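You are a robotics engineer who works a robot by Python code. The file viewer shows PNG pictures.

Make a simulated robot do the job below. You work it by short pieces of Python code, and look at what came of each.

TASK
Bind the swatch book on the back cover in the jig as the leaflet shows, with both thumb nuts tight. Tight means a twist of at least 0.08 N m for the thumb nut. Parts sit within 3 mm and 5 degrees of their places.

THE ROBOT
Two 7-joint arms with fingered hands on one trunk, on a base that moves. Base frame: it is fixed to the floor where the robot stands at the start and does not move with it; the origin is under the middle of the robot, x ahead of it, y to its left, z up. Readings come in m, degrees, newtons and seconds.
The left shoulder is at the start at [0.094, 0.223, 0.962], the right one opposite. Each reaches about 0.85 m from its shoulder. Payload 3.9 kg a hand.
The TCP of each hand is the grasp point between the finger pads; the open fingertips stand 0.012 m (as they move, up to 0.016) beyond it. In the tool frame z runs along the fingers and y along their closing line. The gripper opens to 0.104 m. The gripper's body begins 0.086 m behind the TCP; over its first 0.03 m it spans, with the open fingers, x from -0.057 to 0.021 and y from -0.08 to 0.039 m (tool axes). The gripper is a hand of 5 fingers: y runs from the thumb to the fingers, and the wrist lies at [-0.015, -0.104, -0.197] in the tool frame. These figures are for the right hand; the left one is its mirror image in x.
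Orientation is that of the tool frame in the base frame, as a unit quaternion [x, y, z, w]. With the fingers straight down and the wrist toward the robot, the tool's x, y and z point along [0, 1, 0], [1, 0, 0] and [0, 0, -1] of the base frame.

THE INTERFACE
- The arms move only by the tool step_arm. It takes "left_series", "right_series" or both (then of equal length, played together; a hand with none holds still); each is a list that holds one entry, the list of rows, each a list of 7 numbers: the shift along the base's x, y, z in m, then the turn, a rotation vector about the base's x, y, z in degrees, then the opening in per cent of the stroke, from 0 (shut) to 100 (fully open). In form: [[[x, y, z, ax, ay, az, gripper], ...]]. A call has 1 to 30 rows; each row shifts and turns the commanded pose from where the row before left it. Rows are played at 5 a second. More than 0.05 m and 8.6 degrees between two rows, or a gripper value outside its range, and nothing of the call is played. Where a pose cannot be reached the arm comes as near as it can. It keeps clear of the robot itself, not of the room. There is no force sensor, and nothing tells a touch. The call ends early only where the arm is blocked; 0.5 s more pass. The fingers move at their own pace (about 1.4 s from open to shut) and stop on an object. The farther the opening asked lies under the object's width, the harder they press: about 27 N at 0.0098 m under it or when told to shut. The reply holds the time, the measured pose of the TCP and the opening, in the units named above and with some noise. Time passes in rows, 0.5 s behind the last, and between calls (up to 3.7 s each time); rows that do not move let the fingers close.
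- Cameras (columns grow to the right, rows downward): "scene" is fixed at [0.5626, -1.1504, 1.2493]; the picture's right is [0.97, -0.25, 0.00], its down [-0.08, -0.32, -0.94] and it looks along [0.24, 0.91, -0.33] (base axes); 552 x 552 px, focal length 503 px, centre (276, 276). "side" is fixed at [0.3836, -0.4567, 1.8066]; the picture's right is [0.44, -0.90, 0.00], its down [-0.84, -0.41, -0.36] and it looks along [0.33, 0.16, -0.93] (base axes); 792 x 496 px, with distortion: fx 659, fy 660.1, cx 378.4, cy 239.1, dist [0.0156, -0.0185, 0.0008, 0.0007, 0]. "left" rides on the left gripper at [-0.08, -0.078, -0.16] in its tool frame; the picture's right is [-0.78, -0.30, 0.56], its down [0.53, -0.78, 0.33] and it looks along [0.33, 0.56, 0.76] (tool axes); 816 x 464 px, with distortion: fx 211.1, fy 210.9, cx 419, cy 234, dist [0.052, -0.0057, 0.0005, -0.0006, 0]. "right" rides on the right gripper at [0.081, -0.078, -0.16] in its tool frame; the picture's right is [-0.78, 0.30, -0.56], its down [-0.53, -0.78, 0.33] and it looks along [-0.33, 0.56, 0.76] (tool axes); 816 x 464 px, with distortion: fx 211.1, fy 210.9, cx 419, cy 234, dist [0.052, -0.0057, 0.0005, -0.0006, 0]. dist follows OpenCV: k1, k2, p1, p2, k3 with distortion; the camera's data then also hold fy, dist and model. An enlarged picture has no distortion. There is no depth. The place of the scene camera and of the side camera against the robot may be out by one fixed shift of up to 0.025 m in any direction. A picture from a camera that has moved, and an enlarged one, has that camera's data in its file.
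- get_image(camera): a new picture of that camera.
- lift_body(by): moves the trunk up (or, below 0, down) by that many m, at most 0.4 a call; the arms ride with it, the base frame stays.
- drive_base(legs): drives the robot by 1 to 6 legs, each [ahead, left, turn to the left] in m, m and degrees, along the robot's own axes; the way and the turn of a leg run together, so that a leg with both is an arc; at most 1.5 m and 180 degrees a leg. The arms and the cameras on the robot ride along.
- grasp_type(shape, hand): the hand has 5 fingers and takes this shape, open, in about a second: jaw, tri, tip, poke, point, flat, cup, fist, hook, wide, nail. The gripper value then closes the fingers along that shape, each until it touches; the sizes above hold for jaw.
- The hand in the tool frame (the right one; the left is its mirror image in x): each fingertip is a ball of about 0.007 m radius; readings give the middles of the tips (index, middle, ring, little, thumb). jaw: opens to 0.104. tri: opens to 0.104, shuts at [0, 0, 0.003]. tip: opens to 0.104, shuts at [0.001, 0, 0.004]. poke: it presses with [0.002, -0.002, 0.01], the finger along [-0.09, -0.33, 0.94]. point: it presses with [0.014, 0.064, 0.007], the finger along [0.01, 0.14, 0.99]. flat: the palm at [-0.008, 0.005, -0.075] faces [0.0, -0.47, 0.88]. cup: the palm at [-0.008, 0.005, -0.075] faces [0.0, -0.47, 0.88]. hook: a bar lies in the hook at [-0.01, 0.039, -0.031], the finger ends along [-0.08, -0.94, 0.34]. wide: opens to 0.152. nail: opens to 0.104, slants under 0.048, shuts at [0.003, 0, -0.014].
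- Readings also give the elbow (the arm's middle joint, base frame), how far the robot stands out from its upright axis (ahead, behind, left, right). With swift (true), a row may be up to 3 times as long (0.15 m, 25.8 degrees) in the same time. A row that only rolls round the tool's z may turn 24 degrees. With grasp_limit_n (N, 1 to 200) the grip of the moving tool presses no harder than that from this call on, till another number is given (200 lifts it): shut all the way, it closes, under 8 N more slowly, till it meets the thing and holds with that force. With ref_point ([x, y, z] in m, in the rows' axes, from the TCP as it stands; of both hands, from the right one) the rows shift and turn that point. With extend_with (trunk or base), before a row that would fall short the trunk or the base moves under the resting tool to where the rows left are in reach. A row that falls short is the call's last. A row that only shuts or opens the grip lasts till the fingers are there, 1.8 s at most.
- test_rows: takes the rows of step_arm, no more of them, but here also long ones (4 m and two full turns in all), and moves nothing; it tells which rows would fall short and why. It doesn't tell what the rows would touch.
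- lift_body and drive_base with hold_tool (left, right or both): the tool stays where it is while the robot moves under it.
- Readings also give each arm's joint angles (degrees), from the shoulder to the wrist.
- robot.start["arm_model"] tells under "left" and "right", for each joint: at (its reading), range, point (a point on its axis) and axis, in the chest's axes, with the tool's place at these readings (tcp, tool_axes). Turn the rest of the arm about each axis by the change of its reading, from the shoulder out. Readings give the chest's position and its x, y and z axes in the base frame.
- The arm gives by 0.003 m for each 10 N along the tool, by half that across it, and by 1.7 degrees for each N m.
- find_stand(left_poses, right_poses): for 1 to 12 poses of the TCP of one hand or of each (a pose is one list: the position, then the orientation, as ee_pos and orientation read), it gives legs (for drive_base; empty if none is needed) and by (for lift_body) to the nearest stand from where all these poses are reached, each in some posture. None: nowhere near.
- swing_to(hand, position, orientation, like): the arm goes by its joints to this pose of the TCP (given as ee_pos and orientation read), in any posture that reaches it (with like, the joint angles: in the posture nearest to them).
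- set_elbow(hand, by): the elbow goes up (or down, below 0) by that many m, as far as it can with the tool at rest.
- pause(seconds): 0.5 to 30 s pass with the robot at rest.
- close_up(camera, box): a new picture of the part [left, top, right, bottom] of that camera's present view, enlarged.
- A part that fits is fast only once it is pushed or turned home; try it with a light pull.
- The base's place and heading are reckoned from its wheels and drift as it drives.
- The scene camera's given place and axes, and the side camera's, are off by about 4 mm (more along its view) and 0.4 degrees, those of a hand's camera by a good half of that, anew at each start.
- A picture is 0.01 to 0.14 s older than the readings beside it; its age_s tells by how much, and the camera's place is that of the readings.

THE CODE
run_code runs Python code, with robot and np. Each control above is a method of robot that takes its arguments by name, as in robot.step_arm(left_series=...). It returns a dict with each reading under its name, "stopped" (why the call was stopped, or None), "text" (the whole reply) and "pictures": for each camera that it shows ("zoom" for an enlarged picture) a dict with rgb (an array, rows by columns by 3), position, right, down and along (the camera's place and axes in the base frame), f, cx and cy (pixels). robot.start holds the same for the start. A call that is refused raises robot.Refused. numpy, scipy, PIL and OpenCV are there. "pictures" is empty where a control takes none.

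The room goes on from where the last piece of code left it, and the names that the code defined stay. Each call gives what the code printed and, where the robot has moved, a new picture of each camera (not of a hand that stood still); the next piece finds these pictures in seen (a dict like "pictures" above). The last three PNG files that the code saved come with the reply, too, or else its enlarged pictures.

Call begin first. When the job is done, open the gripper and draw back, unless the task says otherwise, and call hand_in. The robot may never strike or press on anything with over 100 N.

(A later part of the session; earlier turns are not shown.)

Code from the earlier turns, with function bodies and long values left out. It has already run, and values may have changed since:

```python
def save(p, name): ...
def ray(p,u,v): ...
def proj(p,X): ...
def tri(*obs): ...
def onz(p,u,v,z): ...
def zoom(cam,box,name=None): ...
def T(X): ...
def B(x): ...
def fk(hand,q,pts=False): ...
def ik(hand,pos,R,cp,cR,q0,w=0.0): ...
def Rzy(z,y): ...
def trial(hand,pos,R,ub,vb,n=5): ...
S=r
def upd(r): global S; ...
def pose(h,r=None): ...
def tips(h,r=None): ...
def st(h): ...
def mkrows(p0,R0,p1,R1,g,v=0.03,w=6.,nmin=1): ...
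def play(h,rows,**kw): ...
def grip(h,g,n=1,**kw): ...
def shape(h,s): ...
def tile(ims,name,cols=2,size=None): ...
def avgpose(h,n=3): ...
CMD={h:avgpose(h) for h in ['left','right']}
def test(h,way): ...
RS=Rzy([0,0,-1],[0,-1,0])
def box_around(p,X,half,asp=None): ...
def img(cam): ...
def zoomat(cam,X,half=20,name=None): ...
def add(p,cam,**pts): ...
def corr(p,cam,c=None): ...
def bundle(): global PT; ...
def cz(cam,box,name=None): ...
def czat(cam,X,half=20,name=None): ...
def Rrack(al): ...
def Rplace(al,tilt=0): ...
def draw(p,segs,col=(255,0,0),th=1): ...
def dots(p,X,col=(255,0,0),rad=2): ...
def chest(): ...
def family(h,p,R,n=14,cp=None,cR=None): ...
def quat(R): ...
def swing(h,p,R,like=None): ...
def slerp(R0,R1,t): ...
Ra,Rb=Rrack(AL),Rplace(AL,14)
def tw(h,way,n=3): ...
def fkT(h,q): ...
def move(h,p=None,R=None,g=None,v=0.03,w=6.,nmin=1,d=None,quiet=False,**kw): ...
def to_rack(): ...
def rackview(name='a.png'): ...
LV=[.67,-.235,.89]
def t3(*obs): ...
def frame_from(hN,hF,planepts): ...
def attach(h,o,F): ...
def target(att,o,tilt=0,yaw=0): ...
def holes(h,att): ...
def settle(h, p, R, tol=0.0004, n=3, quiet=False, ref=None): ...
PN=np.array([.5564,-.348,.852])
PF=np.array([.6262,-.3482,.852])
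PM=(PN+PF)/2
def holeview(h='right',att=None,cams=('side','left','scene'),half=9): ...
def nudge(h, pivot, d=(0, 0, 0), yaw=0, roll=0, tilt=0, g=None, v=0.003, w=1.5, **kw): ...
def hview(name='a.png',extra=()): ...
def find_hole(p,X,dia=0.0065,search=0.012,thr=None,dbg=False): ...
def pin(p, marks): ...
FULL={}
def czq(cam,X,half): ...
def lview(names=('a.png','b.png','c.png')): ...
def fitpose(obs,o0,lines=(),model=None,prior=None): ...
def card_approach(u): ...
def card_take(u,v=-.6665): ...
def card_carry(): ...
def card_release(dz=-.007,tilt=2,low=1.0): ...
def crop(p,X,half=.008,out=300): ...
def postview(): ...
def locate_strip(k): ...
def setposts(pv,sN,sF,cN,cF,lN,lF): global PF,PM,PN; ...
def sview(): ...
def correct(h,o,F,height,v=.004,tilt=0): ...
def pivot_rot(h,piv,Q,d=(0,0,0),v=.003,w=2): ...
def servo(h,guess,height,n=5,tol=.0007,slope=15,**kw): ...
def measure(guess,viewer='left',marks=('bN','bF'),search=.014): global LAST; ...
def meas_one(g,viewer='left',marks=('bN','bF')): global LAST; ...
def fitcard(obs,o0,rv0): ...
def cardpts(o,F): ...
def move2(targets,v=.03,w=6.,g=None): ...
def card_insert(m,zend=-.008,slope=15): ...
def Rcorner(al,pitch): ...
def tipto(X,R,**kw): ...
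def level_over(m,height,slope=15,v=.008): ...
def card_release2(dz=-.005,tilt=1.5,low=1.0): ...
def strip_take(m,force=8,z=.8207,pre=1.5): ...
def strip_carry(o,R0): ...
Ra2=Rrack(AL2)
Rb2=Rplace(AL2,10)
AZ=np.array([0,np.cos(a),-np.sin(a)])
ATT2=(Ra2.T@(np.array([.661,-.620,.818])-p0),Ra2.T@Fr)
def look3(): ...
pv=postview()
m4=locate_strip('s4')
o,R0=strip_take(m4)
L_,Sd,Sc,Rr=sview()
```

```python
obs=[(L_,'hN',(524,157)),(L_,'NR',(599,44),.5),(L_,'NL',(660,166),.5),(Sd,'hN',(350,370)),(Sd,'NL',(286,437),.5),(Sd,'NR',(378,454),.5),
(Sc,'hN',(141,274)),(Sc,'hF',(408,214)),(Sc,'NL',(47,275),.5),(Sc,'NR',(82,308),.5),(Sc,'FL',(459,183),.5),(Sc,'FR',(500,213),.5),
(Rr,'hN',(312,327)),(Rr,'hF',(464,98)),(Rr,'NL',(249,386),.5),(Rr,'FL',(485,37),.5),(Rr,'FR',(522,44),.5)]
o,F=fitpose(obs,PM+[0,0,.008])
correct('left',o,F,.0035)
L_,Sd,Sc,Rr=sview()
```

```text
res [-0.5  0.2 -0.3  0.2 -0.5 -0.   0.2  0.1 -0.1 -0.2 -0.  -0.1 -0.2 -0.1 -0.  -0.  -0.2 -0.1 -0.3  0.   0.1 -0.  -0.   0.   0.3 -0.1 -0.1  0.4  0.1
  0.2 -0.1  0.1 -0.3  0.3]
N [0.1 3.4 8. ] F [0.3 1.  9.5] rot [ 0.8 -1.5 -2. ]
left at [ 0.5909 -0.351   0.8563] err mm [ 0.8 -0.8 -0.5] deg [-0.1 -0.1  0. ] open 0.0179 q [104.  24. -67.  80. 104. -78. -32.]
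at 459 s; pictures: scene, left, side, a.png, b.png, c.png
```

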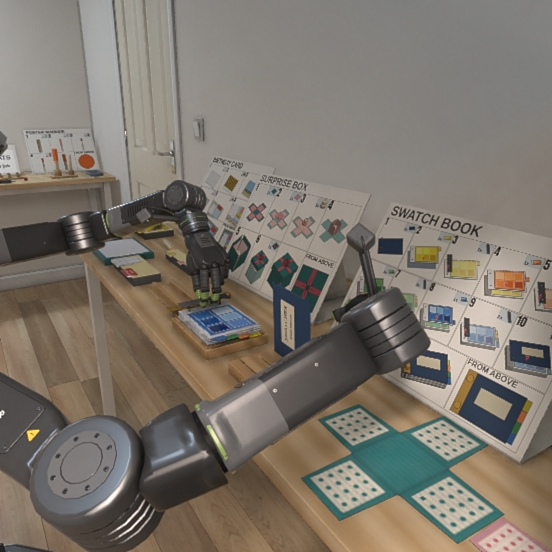

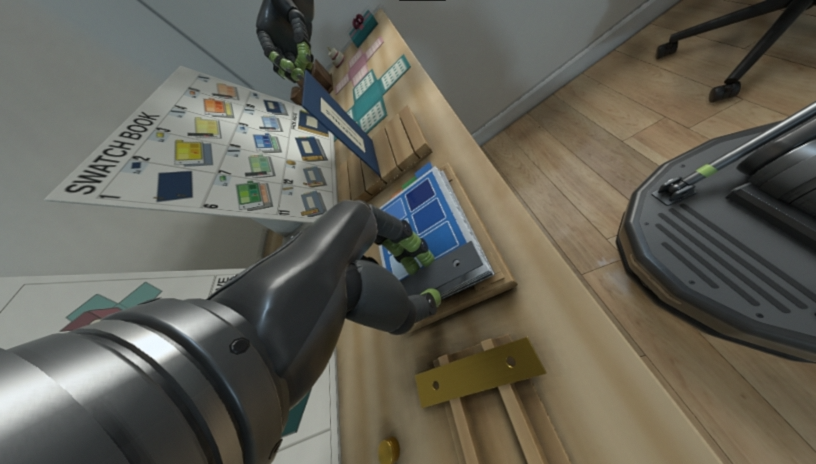

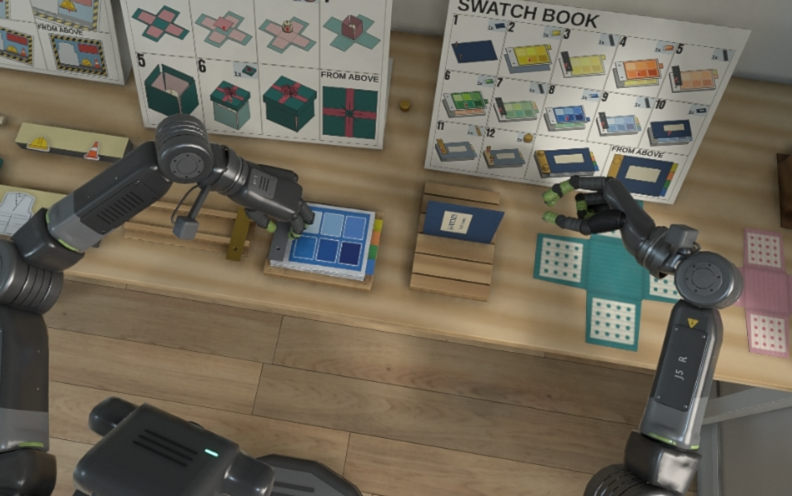

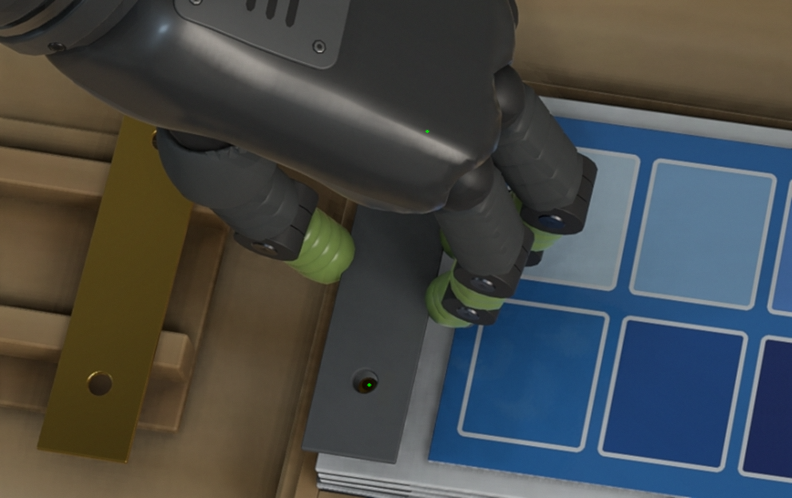

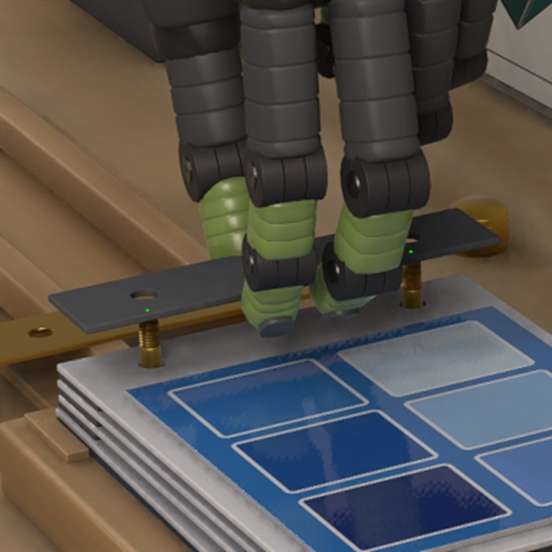

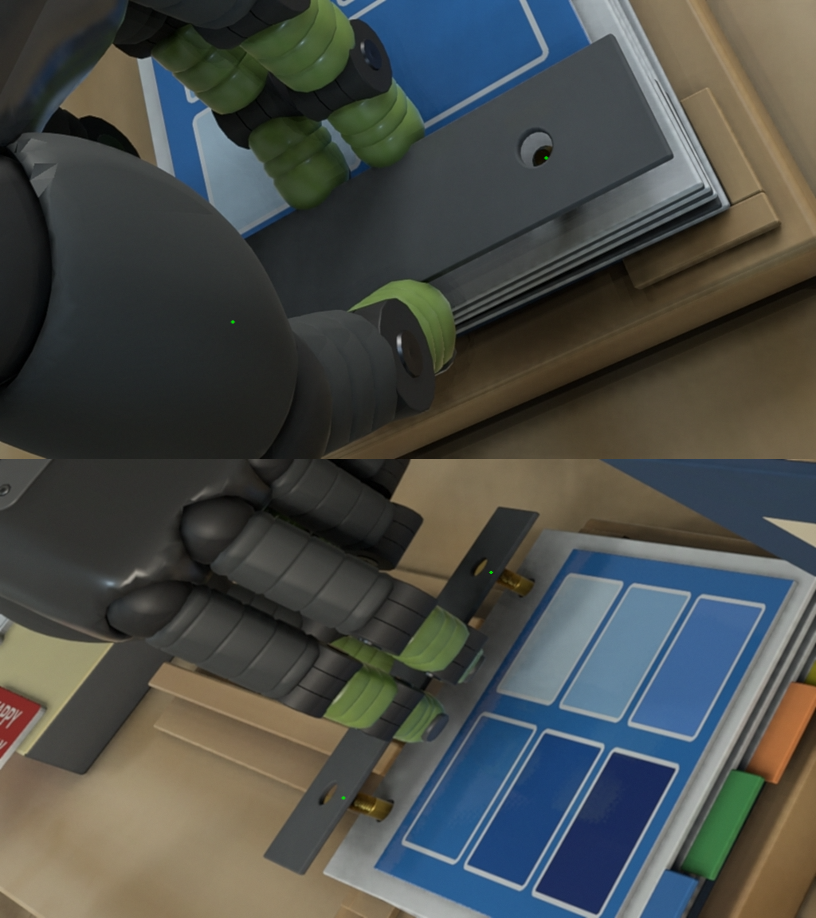

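```python
obs=[(L_,'hN',(535,148)),(L_,'NR',(612,35),.5),(L_,'NL',(673,155),.5),(Sd,'hN',(366,380)),(Sd,'NL',(303,448),.5),(Sd,'NR',(396,462),.5),
(Sc,'hN',(144,295)),(Sc,'hF',(412,242)),(Sc,'NL',(49,296),.5),(Sc,'NR',(86,329),.5),(Sc,'FL',(460,208),.5),(Sc,'FR',(501,239),.5),
(Rr,'hN',(328,335)),(Rr,'hF',(480,109)),(Rr,'NL',(264,396),.5),(Rr,'FL',(498,48),.5),(Rr,'FR',(538,54),.5)]
o,F=fitpose(obs,PM+[0,0,.004]); print(tips('left'))
```

```text
res [ 0.4  0.   0.1  0.1 -0.2  0.1  0.3  0.1  0.  -0.3  0.  -0.1  0.2 -0.2 -0.5 -1.   0.  -0.3 -0.  -0.2 -0.  -0.1  0.1 -0.1  0.3  0.1  0.2 -0.  -0.
  0.2  0.4  0.2 -0.   0.2]
N [-0.6 -0.3  4.2] F [-0.2 -0.7  3.9] rot [ 1.3  0.  -0.4]
[[ 0.5826 -0.3664  0.852 ]
 [ 0.6002 -0.3673  0.8529]
 [ 0.617  -0.3441  0.9218]
 [ 0.6288 -0.3413  0.9265]
 [ 0.59   -0.3315  0.8525]]
at 459 s; pictures: none, as the robot has not moved
```

```python
move('left',d=[.0004,.0004,-.0015],v=.002)
move('left',d=[0,0,-.0042],v=.002)
print(S['left_fingertips'])
L_,Sd,Sc,Rr=sview()
```

```text
left at [ 0.5903 -0.3497  0.855 ] err mm [-0.2  0.2 -0.3] deg [-0.2 -0.2  0. ] open 0.0179 q [103.  24. -67.  80. 104. -78. -32.]
left at [ 0.5897 -0.3507  0.8522] err mm [-0.8 -0.9  1.1] deg [-0.2 -0.2  0. ] open 0.0179 q [103.  24. -67.  80. 104. -78. -32.]
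[[-0.0087, 0.015, 0.0049], [0.0088, 0.0165, 0.0036], [0.0247, -0.0041, -0.0663], [0.0364, -0.0064, -0.0713], [-0.0001, -0.0196, 0.0033]]
at 460 s; pictures: scene, left, side, a.png, b.png, c.png
```

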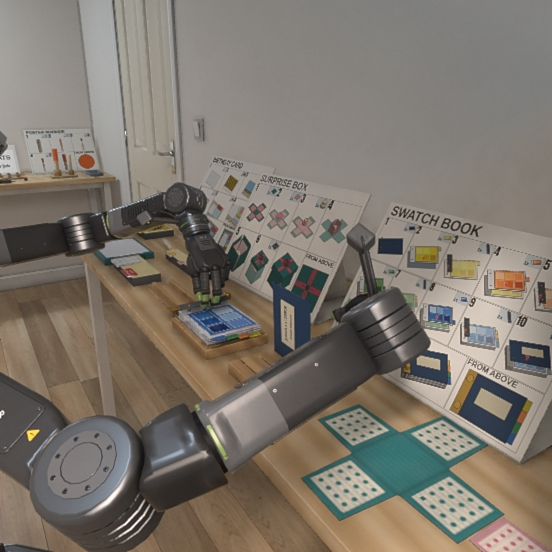

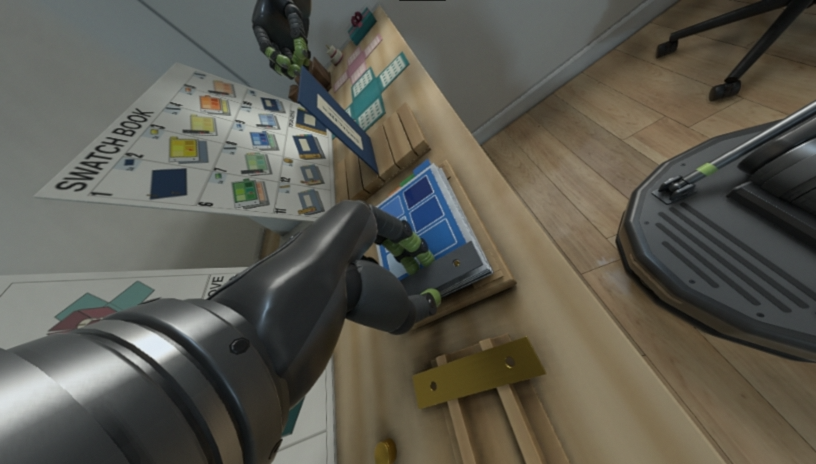

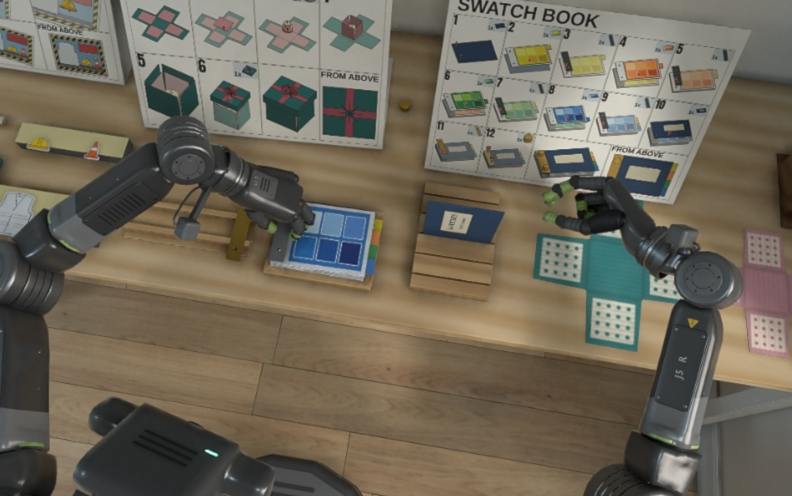

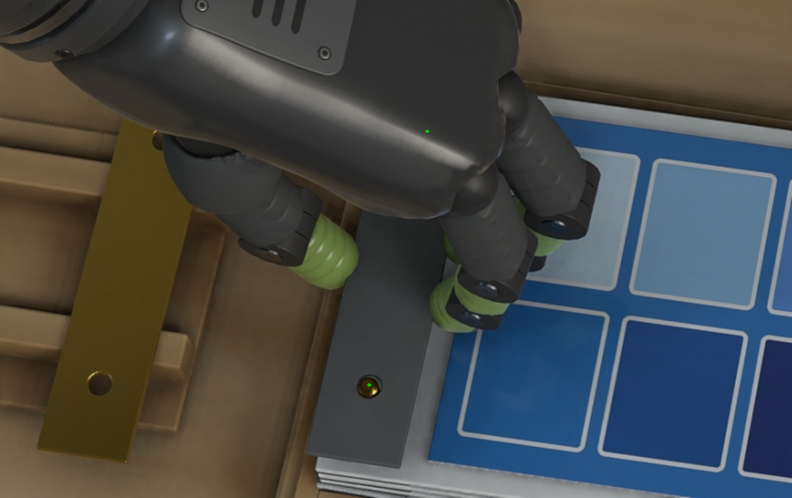

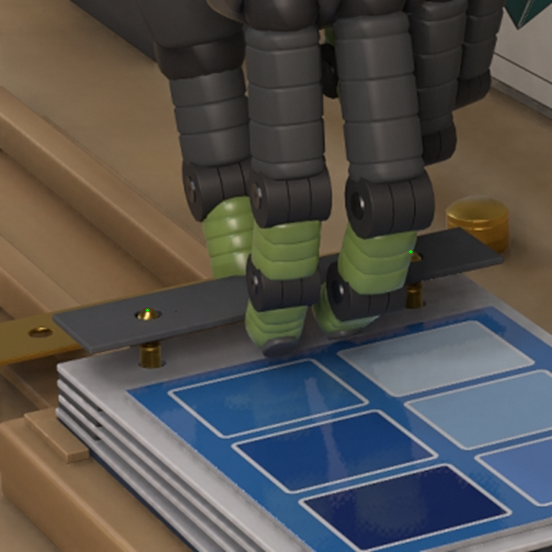

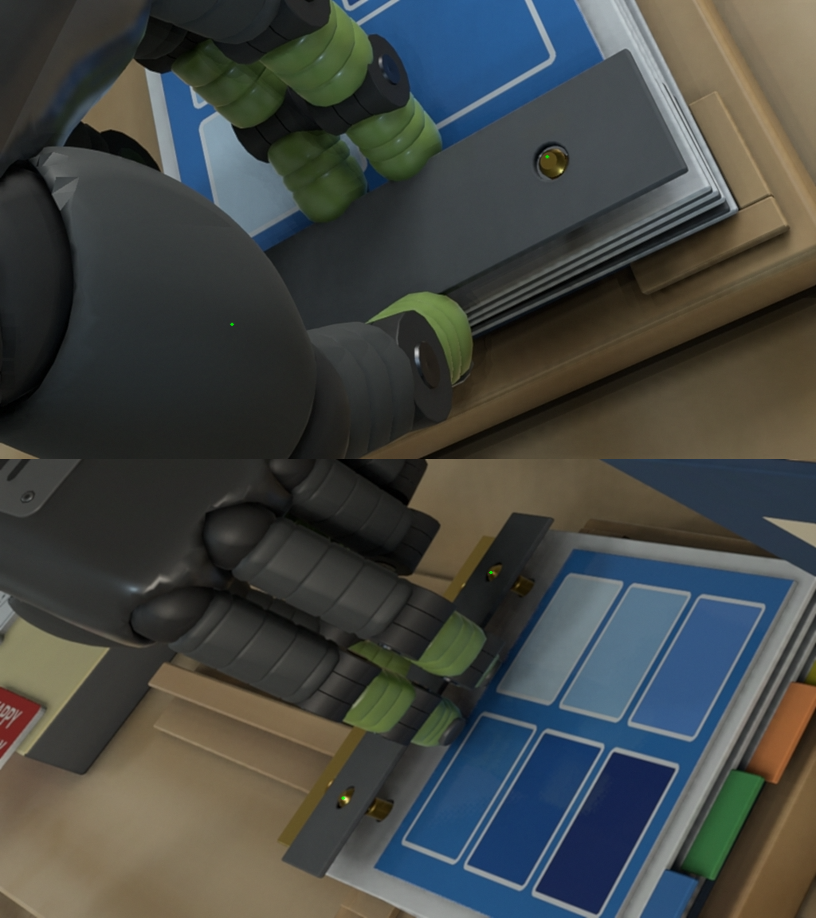

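```python
nudge('left',PM+[0,0,-.002],d=(0,0,-.0015),tilt=5,v=.002,w=3)
z0=czat('scene',[PN+[-.022,.015,0],PN+[-.022,-.015,0],PF+[.022,.015,0.01],PF+[.022,-.015,0],PN-[0,0,.02]],4)
grip('left',29,2)
move('left',d=[0,0,.03],v=.01)
L_,Sd,Sc,Rr=sview(); tile([z0,Sc],'b.png')
```

```text
left at [ 0.5909 -0.35    0.8491] err mm [ 0.4 -0.3 -0.6] deg [-0.  -0.1 -0. ] open 0.0179 q [101.  26. -66.  81. 107. -74. -34.]
left at [ 0.5913 -0.3504  0.8794] err mm [ 0.8 -0.8 -0.3] deg [-0.1  0.  -0. ] open 0.0281 q [104.  25. -65.  80. 108. -77. -33.]
at 464 s; pictures: scene, left, side, a.png, c.png, b.png
```

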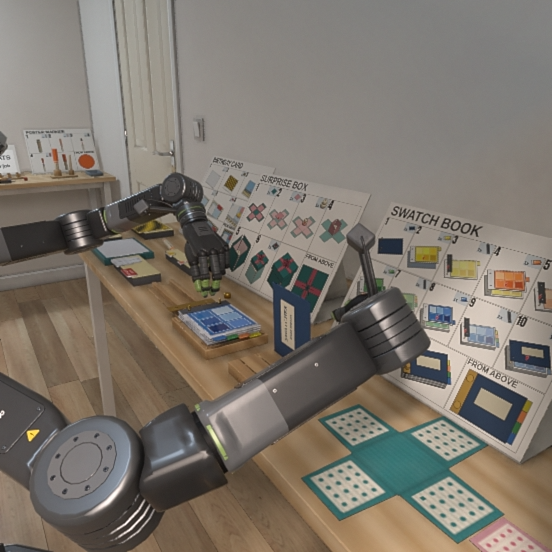

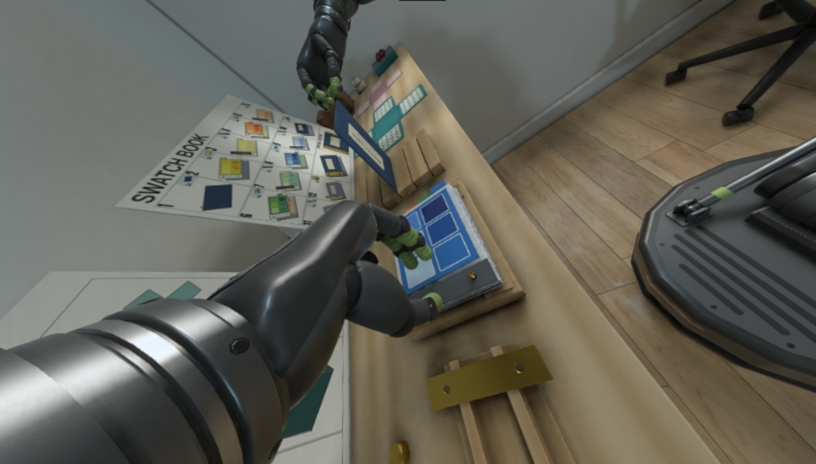

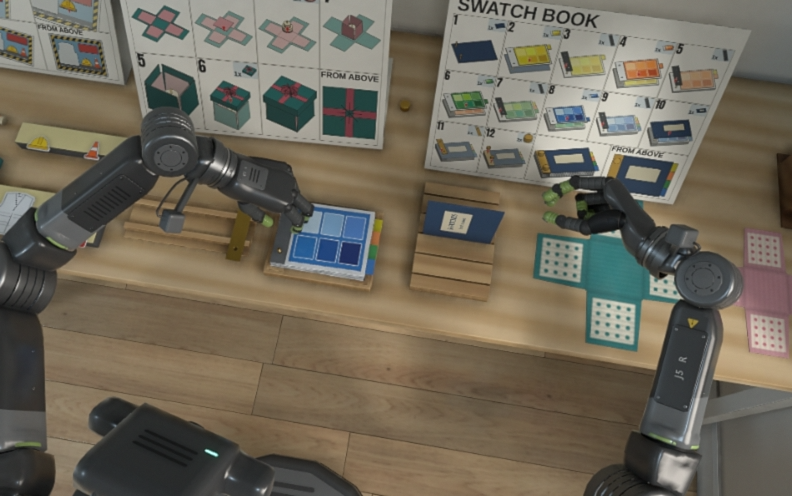

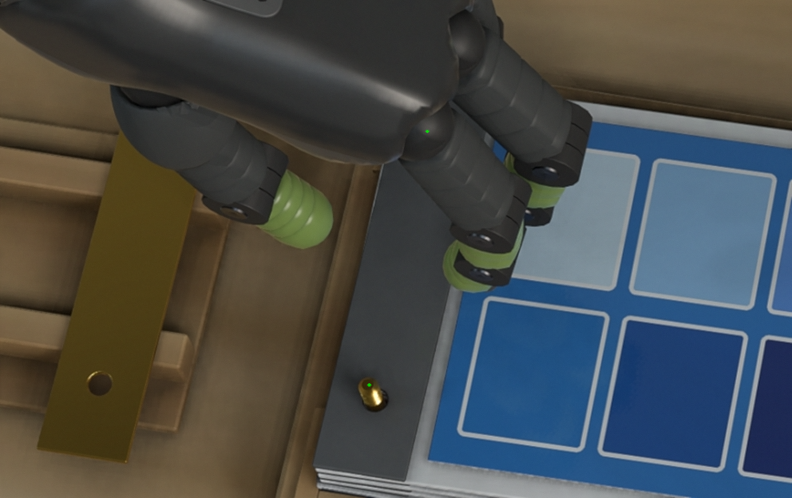

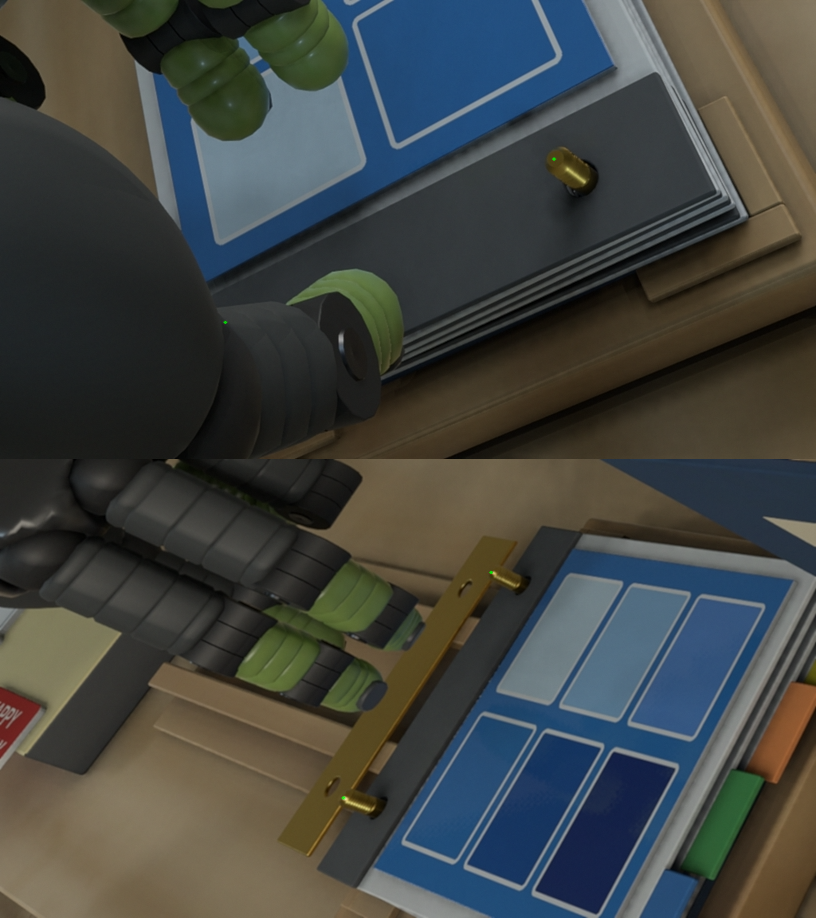

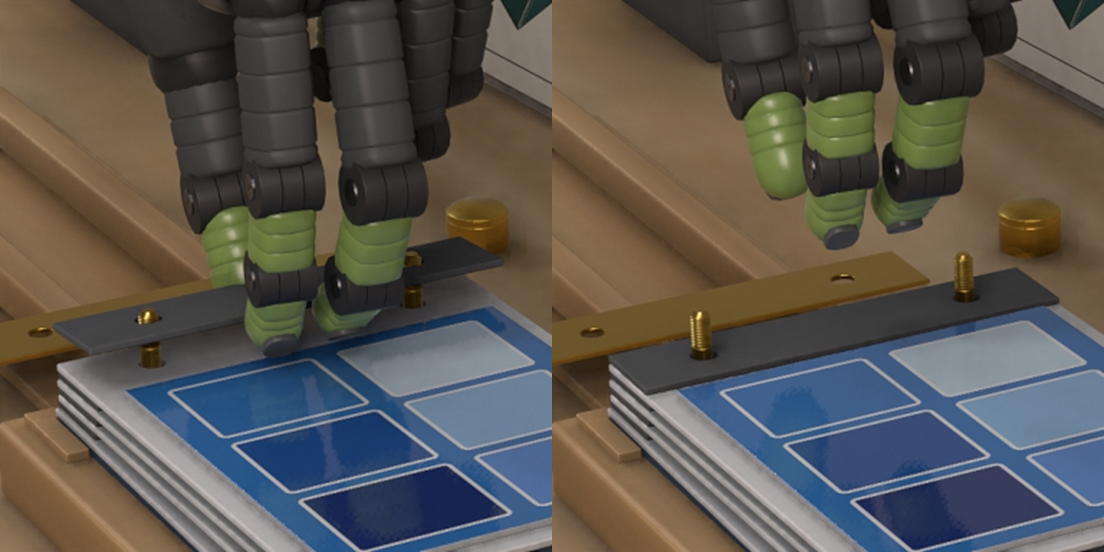

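```python
move('left',[.62,-.28,.92],RS,quiet=True)
shape('left','point')
move('left',LV,RS)
pv=postview()
c1=np.array([.629,-.674,.955]); c2=np.array([.629,-.565,.955])
cs=[czat(c,[c1,c2],8) for c in ('side','right','left')]
cr=[crop(z,X) for X in (c1,c2) for z in cs]
tile([dots(z,[c1 if i<3 else c2],(0,255,0),2) for i,z in enumerate(cr)],'b.png',cols=3)
czat('left',[PN,PF,PN-[0.02,-.012,.03],PF+[.02,.012,-.03],PN+[0,0,.01],PF+[0,0,.01]],3,'c.png');
```

```text
left at [ 0.6706 -0.2347  0.8903] err mm [0.6 0.3 0.3] deg [-0.1  0.   0.1] open 0.0 q [110.  24. -65.  52. 108. -92. -56.]
at 467 s; pictures: scene, left, side, a.png, b.png, c.png
```

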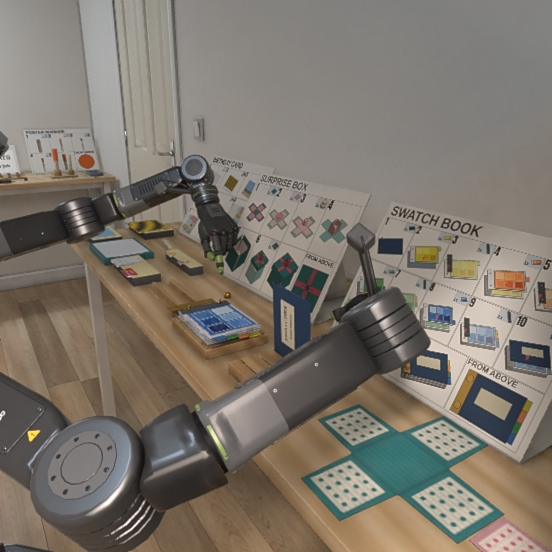

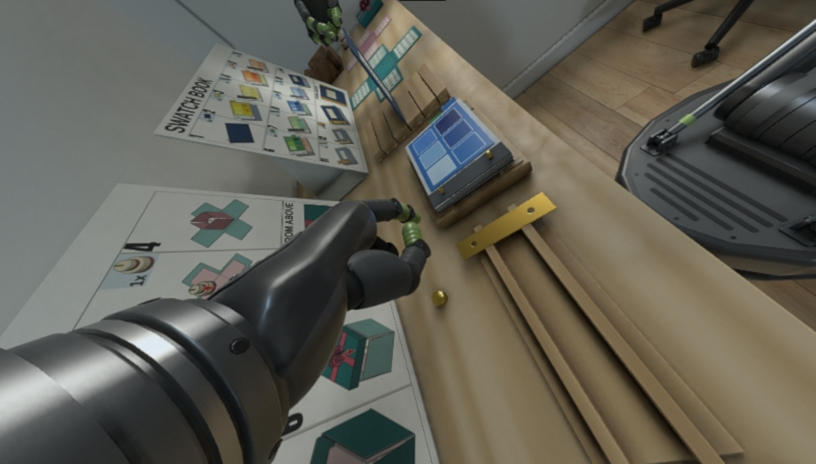

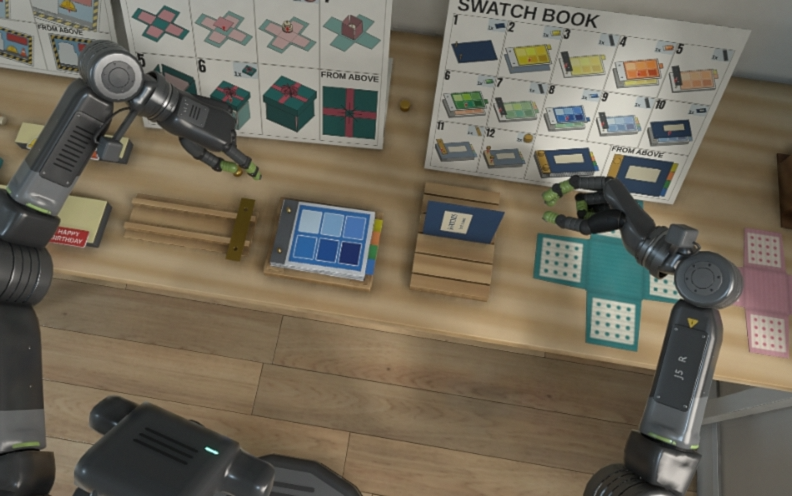

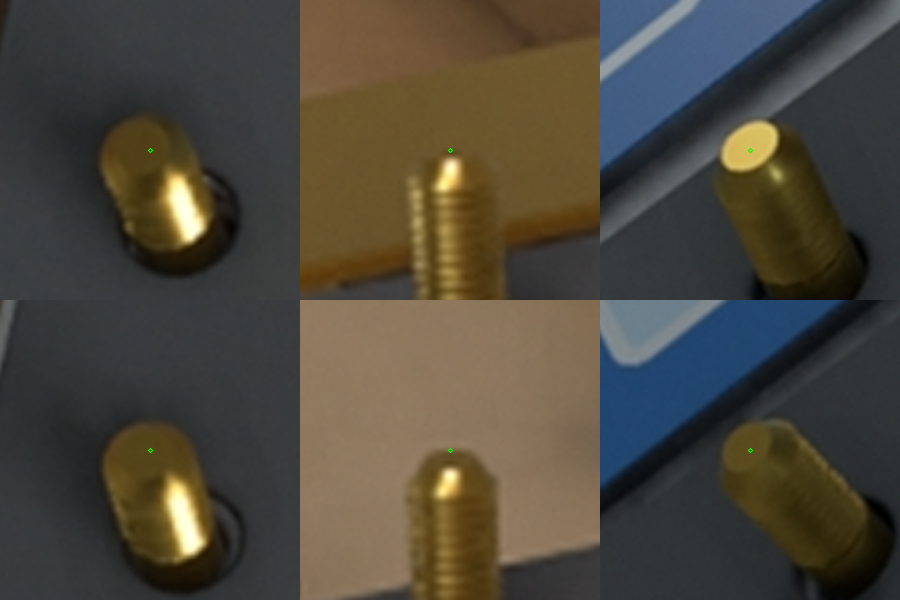

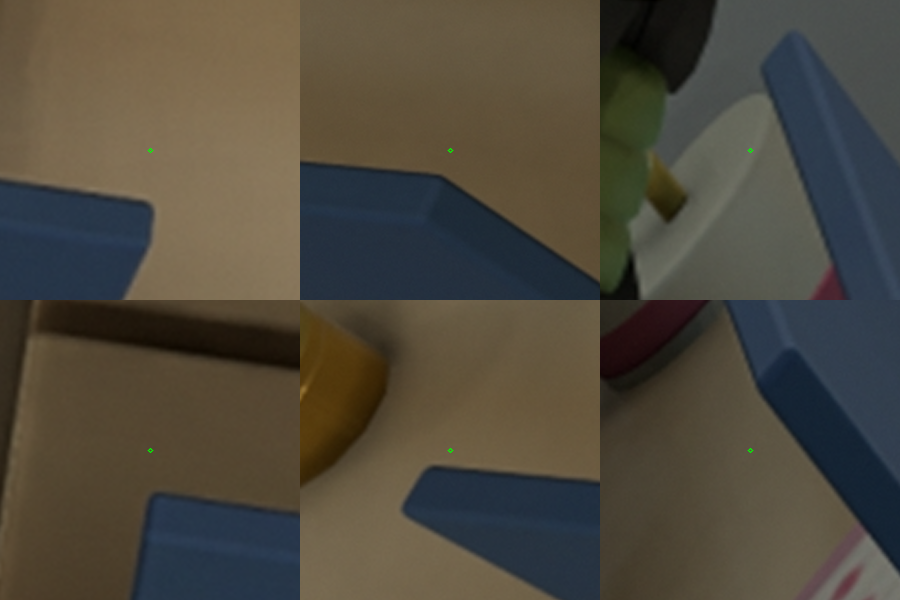

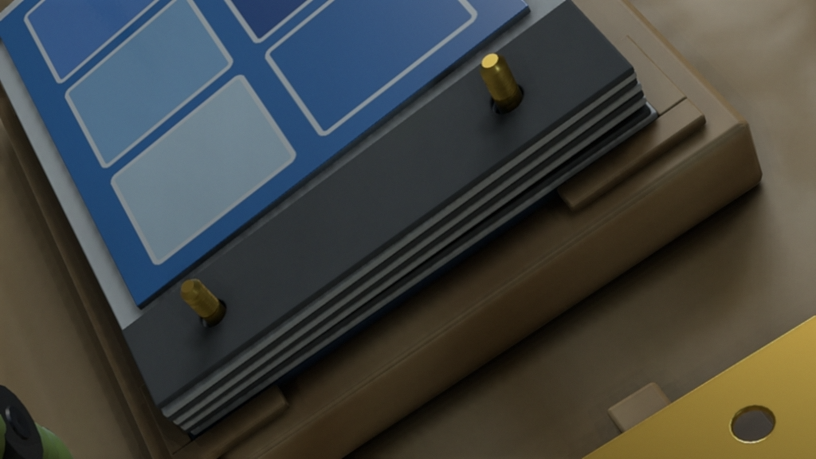

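```python
setposts(pv,(142,147),(143,152),(153,157),(152,154),(149,146),(148,147))
print(t3((cr[0],152,220),(cr[1],435,197)) if False else '', t3((cr[0],152,220),(cr[1],135,197),(cr[2],180,50)), t3((cr[3],147,212),(cr[4],117,187),(cr[5],175,65)))
GC=np.array([.6255,-.658,.938])
move('right',GC-AZ*.07,Ra2,g=14,quiet=True)
move('right',GC-AZ*.035,Ra2,v=.01)
z1,z2=rackview('a.png')
```

```text
(array([ 0.5563, -0.3478,  0.8509]), [0.0004, 0.0004, 0.0003]) (array([ 0.6259, -0.3479,  0.8513]), [0.0003, 0.0002, 0.0002])
 (array([ 0.6251, -0.675 ,  0.9559]), [0.0008, 0.001, 0.0006]) (array([ 0.6256, -0.5656,  0.956 ]), [0.0007, 0.0009, 0.0005])
right at [ 0.6286 -0.6859  0.9585] err mm [ 3.1 -1.1 -2. ] deg [-0.   0.3  0. ] open 0.0163 q [  95.   68.  -51.   82.  -67.   67. -150.]
at 470 s; pictures: scene, right, side, a.png
```

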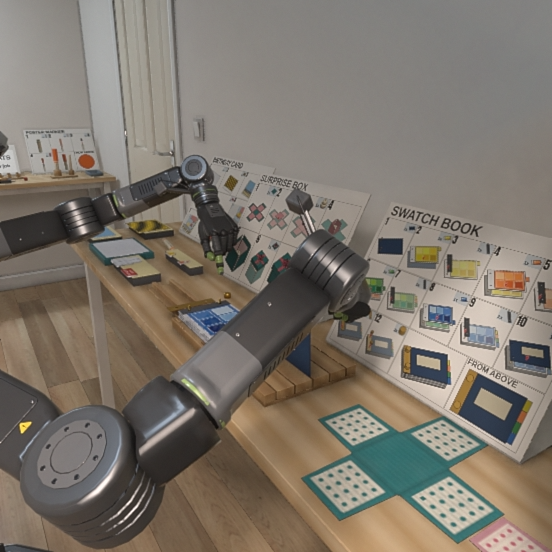

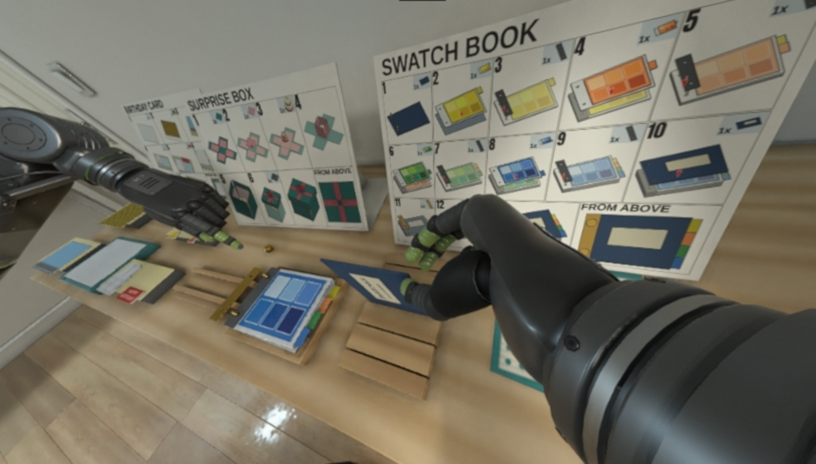

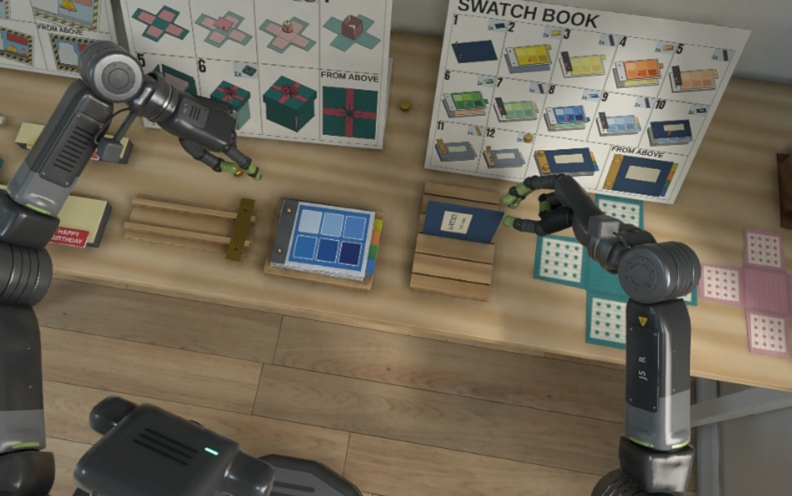

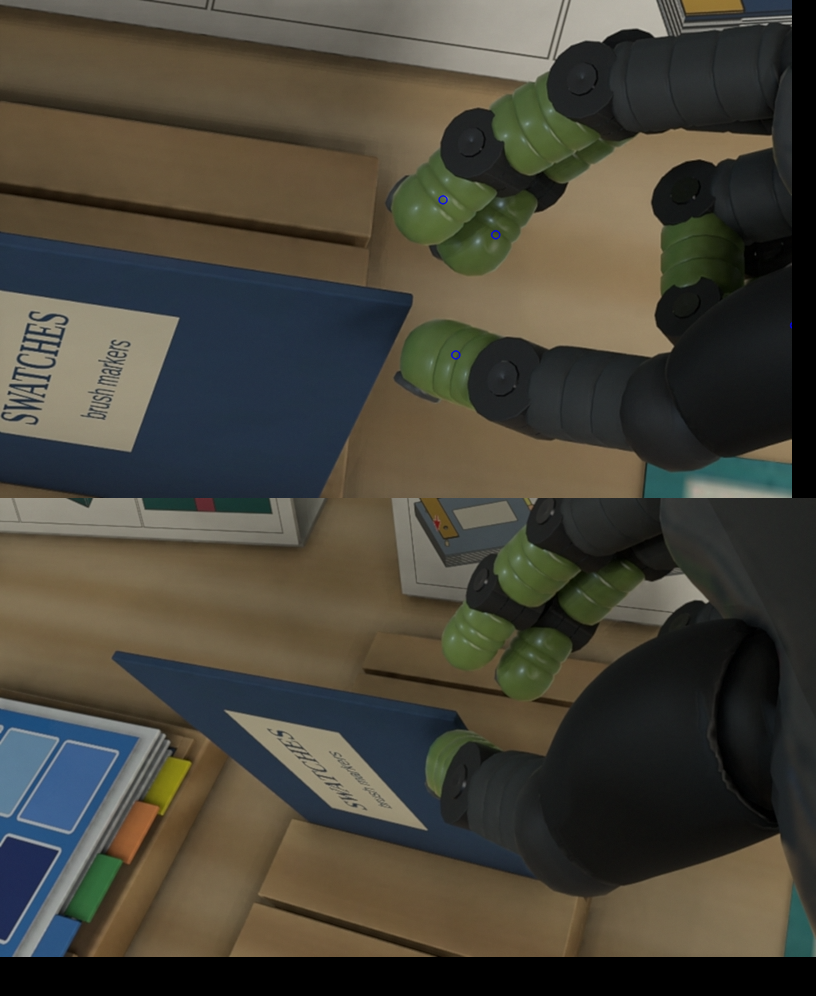

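```python
move('right',GC+[-.001,0,0],Ra2,v=.006)
r=grip('right',0,3,grasp_limit_n=10); print(r['right_opening'],r['right_fingertips'])
move('right',d=[0,0,.03],v=.005)
print(S['right_fingertips'])
z1,z2=rackview('a.png')
```

```text
right at [ 0.628  -0.6596  0.9369] err mm [ 3.5 -1.6 -1.1] deg [-0.   0.3  0. ] open 0.0163 q [  92.   68.  -52.   88.  -69.   61. -147.]
0.0013 [[0.0084, 0.0047, 0.0043], [-0.0091, 0.0054, 0.0023], [-0.0251, -0.0069, -0.0612], [-0.0357, -0.0078, -0.0674], [0.0001, -0.0086, 0.0016]]
right at [ 0.6258 -0.6591  0.9668] err mm [ 1.3 -1.1 -1.2] deg [-0.   0.3  0. ] open 0.0006 q [  96.   67.  -51.   86.  -70.   66. -145.]
[[0.009, 0.0048, 0.0041], [-0.0091, 0.0054, 0.0023], [-0.0251, -0.0053, -0.0645], [-0.0367, -0.0052, -0.0717], [0.0001, -0.0086, 0.0016]]
at 474 s; pictures: scene, right, side, a.png
```

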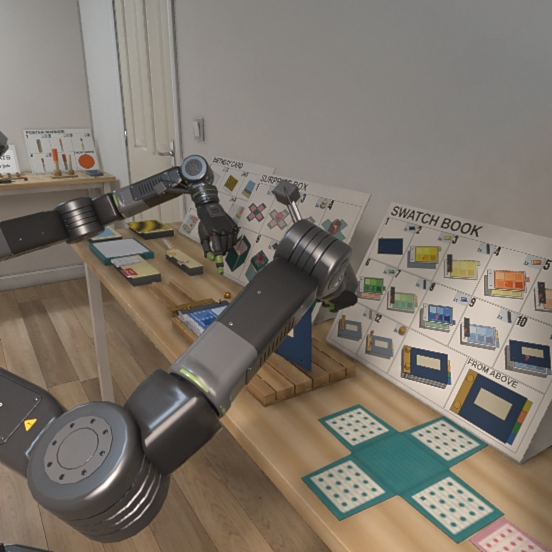

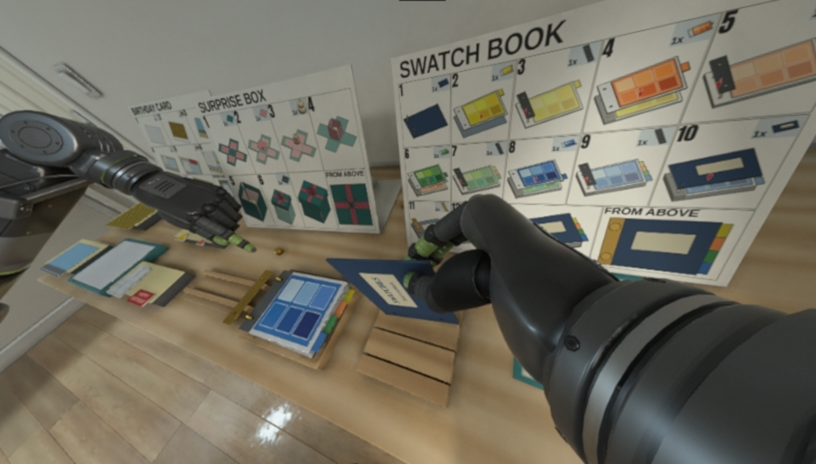

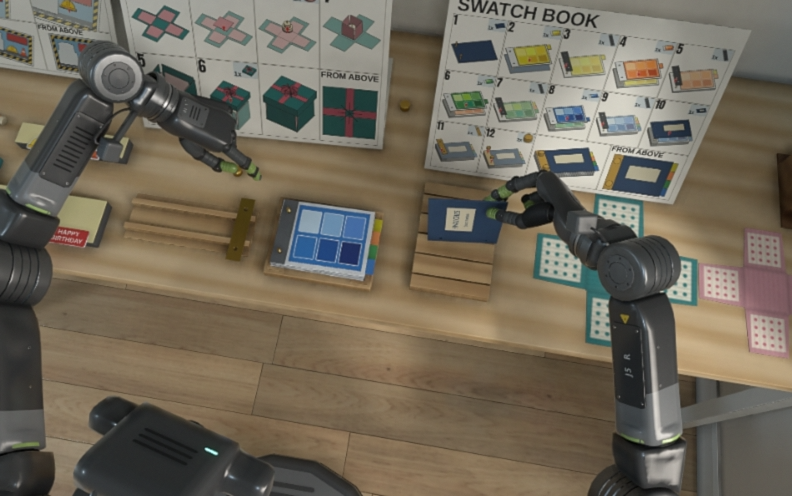

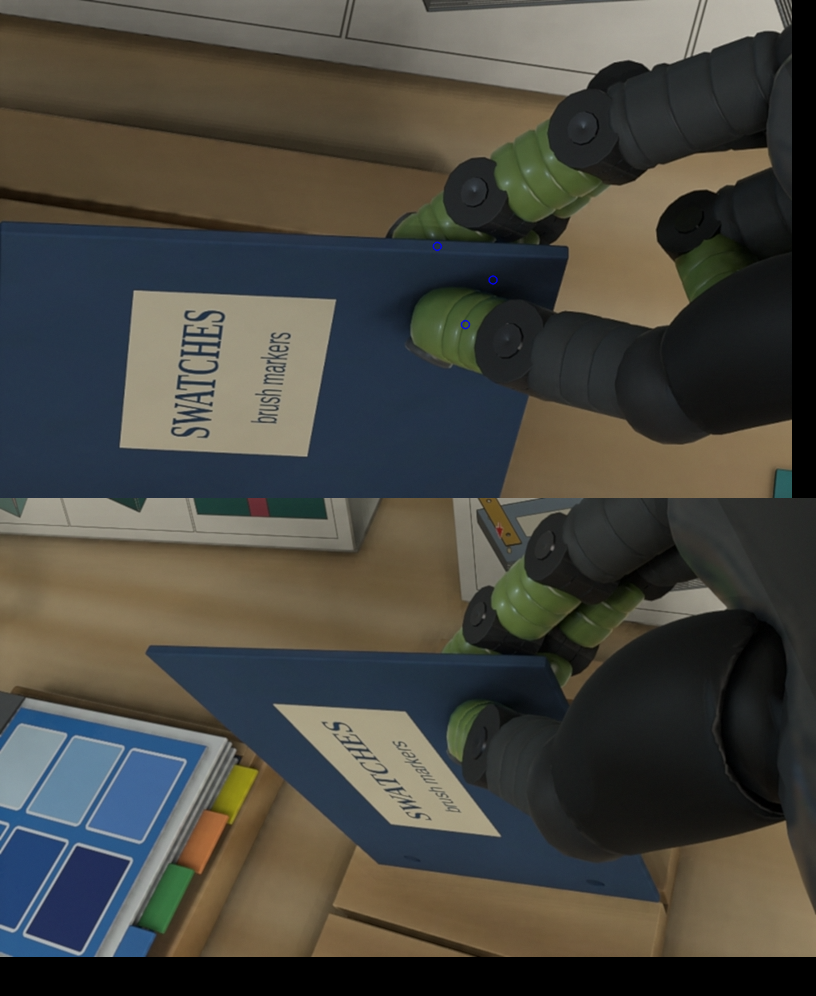

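```python
move('right',[.625,-.658,1.06],v=.02,quiet=True)
print(S['right_fingertips'])
move('right',[.58,-.50,1.08],Ra2,v=.025,quiet=True)
print(S['right_fingertips'])
move('right',[.56,-.47,1.05],slerp(Ra2,Rb2,.5),v=.025,w=4,quiet=True)
print(S['right_fingertips'])
move('right',[.55,-.46,.97],Rb2,v=.025,w=4)
print(S['right_fingertips'])
z=cz('scene',[140,220,330,390],'b.png')
```

```text
[[0.009, 0.0048, 0.0041], [-0.0091, 0.0054, 0.0023], [-0.0251, -0.0053, -0.0645], [-0.0367, -0.0052, -0.0717], [0.0001, -0.0086, 0.0016]]
[[0.0086, 0.0052, 0.0038], [-0.0091, 0.0054, 0.0023], [-0.0243, -0.004, -0.0653], [-0.0367, -0.0052, -0.0717], [0.0001, -0.0086, 0.0016]]
[[0.0086, 0.0052, 0.0038], [-0.0091, 0.0054, 0.0023], [-0.0243, -0.004, -0.0653], [-0.0367, -0.0052, -0.0717], [0.0001, -0.0086, 0.0016]]
right at [ 0.552  -0.4631  0.9704] err mm [ 2.  -3.1  0.4] deg [ 0.2 -0.2 -0. ] open 0.0005 q [ 110.   53.  -63.  130. -103.   77.   34.]
[[0.0088, 0.0049, 0.0039], [-0.0091, 0.0054, 0.0023], [-0.0243, -0.004, -0.0653], [-0.0367, -0.0052, -0.0717], [0.0001, -0.0086, 0.0016]]
at 485 s; pictures: scene, right, side, b.png
```

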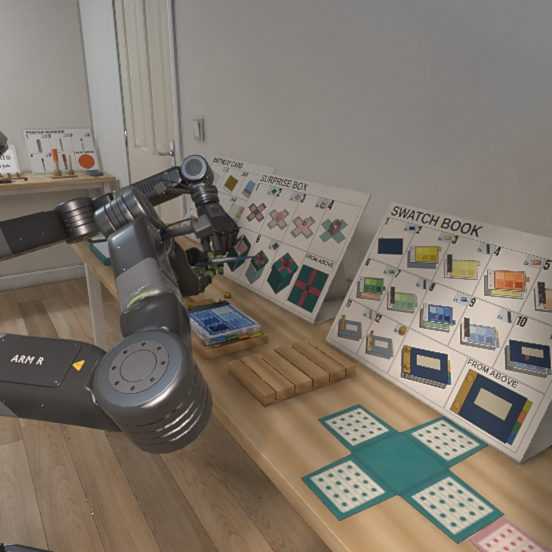

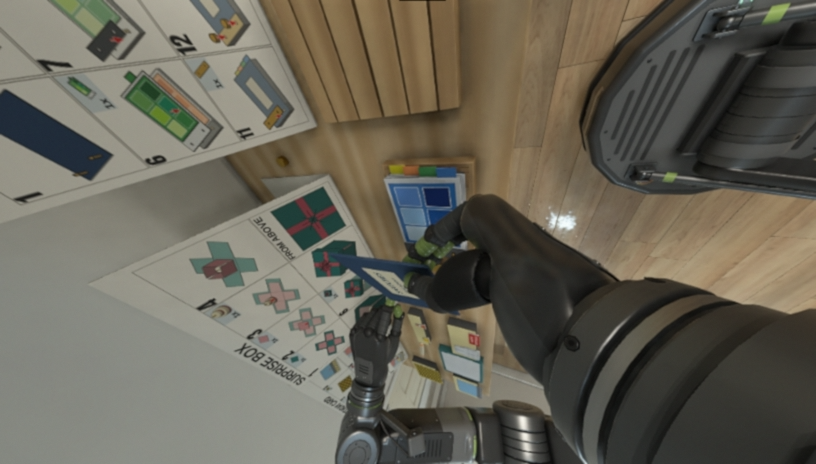

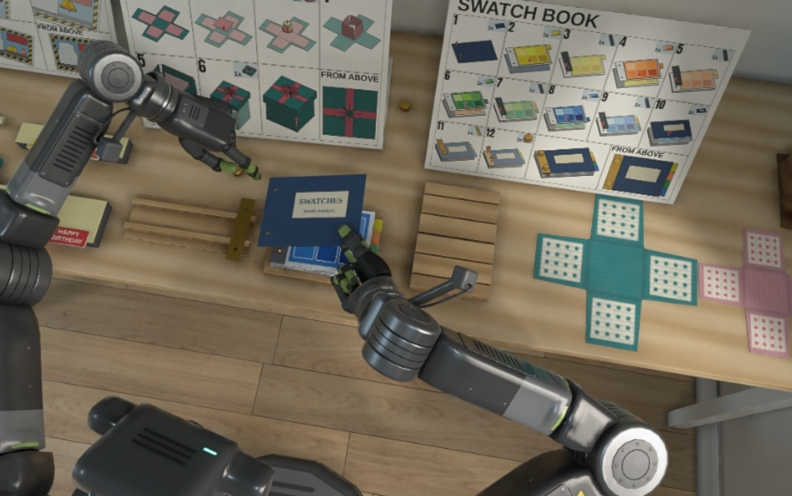

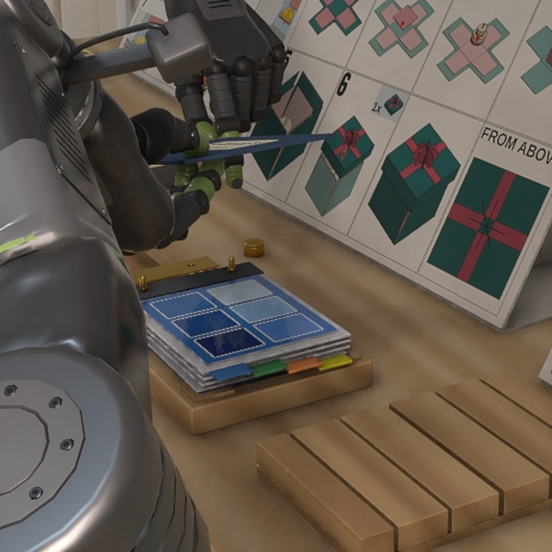

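```python
p,R=target(ATT2,PM+[0,0,.05],12)
move('right',p,R,v=.012); print(S['right_fingertips'])
FULL.clear()
m=measure((PN+[0,0,.040],PF+[0,0,.045]),search=.014)
save(LAST[0],'b.png');save(LAST[1],'c.png')
```

```text
right at [ 0.5541 -0.4659  0.9251] err mm [ 2.  -2.1 -0.7] deg [ 0.1 -0.3 -0. ] open 0.0005 q [ 105.   55.  -66.  132. -110.   75.   34.]
[[0.0088, 0.0049, 0.0039], [-0.0091, 0.0054, 0.0023], [-0.0243, -0.004, -0.0653], [-0.0367, -0.0052, -0.0717], [0.0001, -0.0086, 0.0016]]
  N [-8.  -3.7 42.3] F [-7.9  0.4 40.4] len 69.8 res [0.0001, 0.0002]
at 486 s; pictures: scene, right, side, b.png, c.png
```

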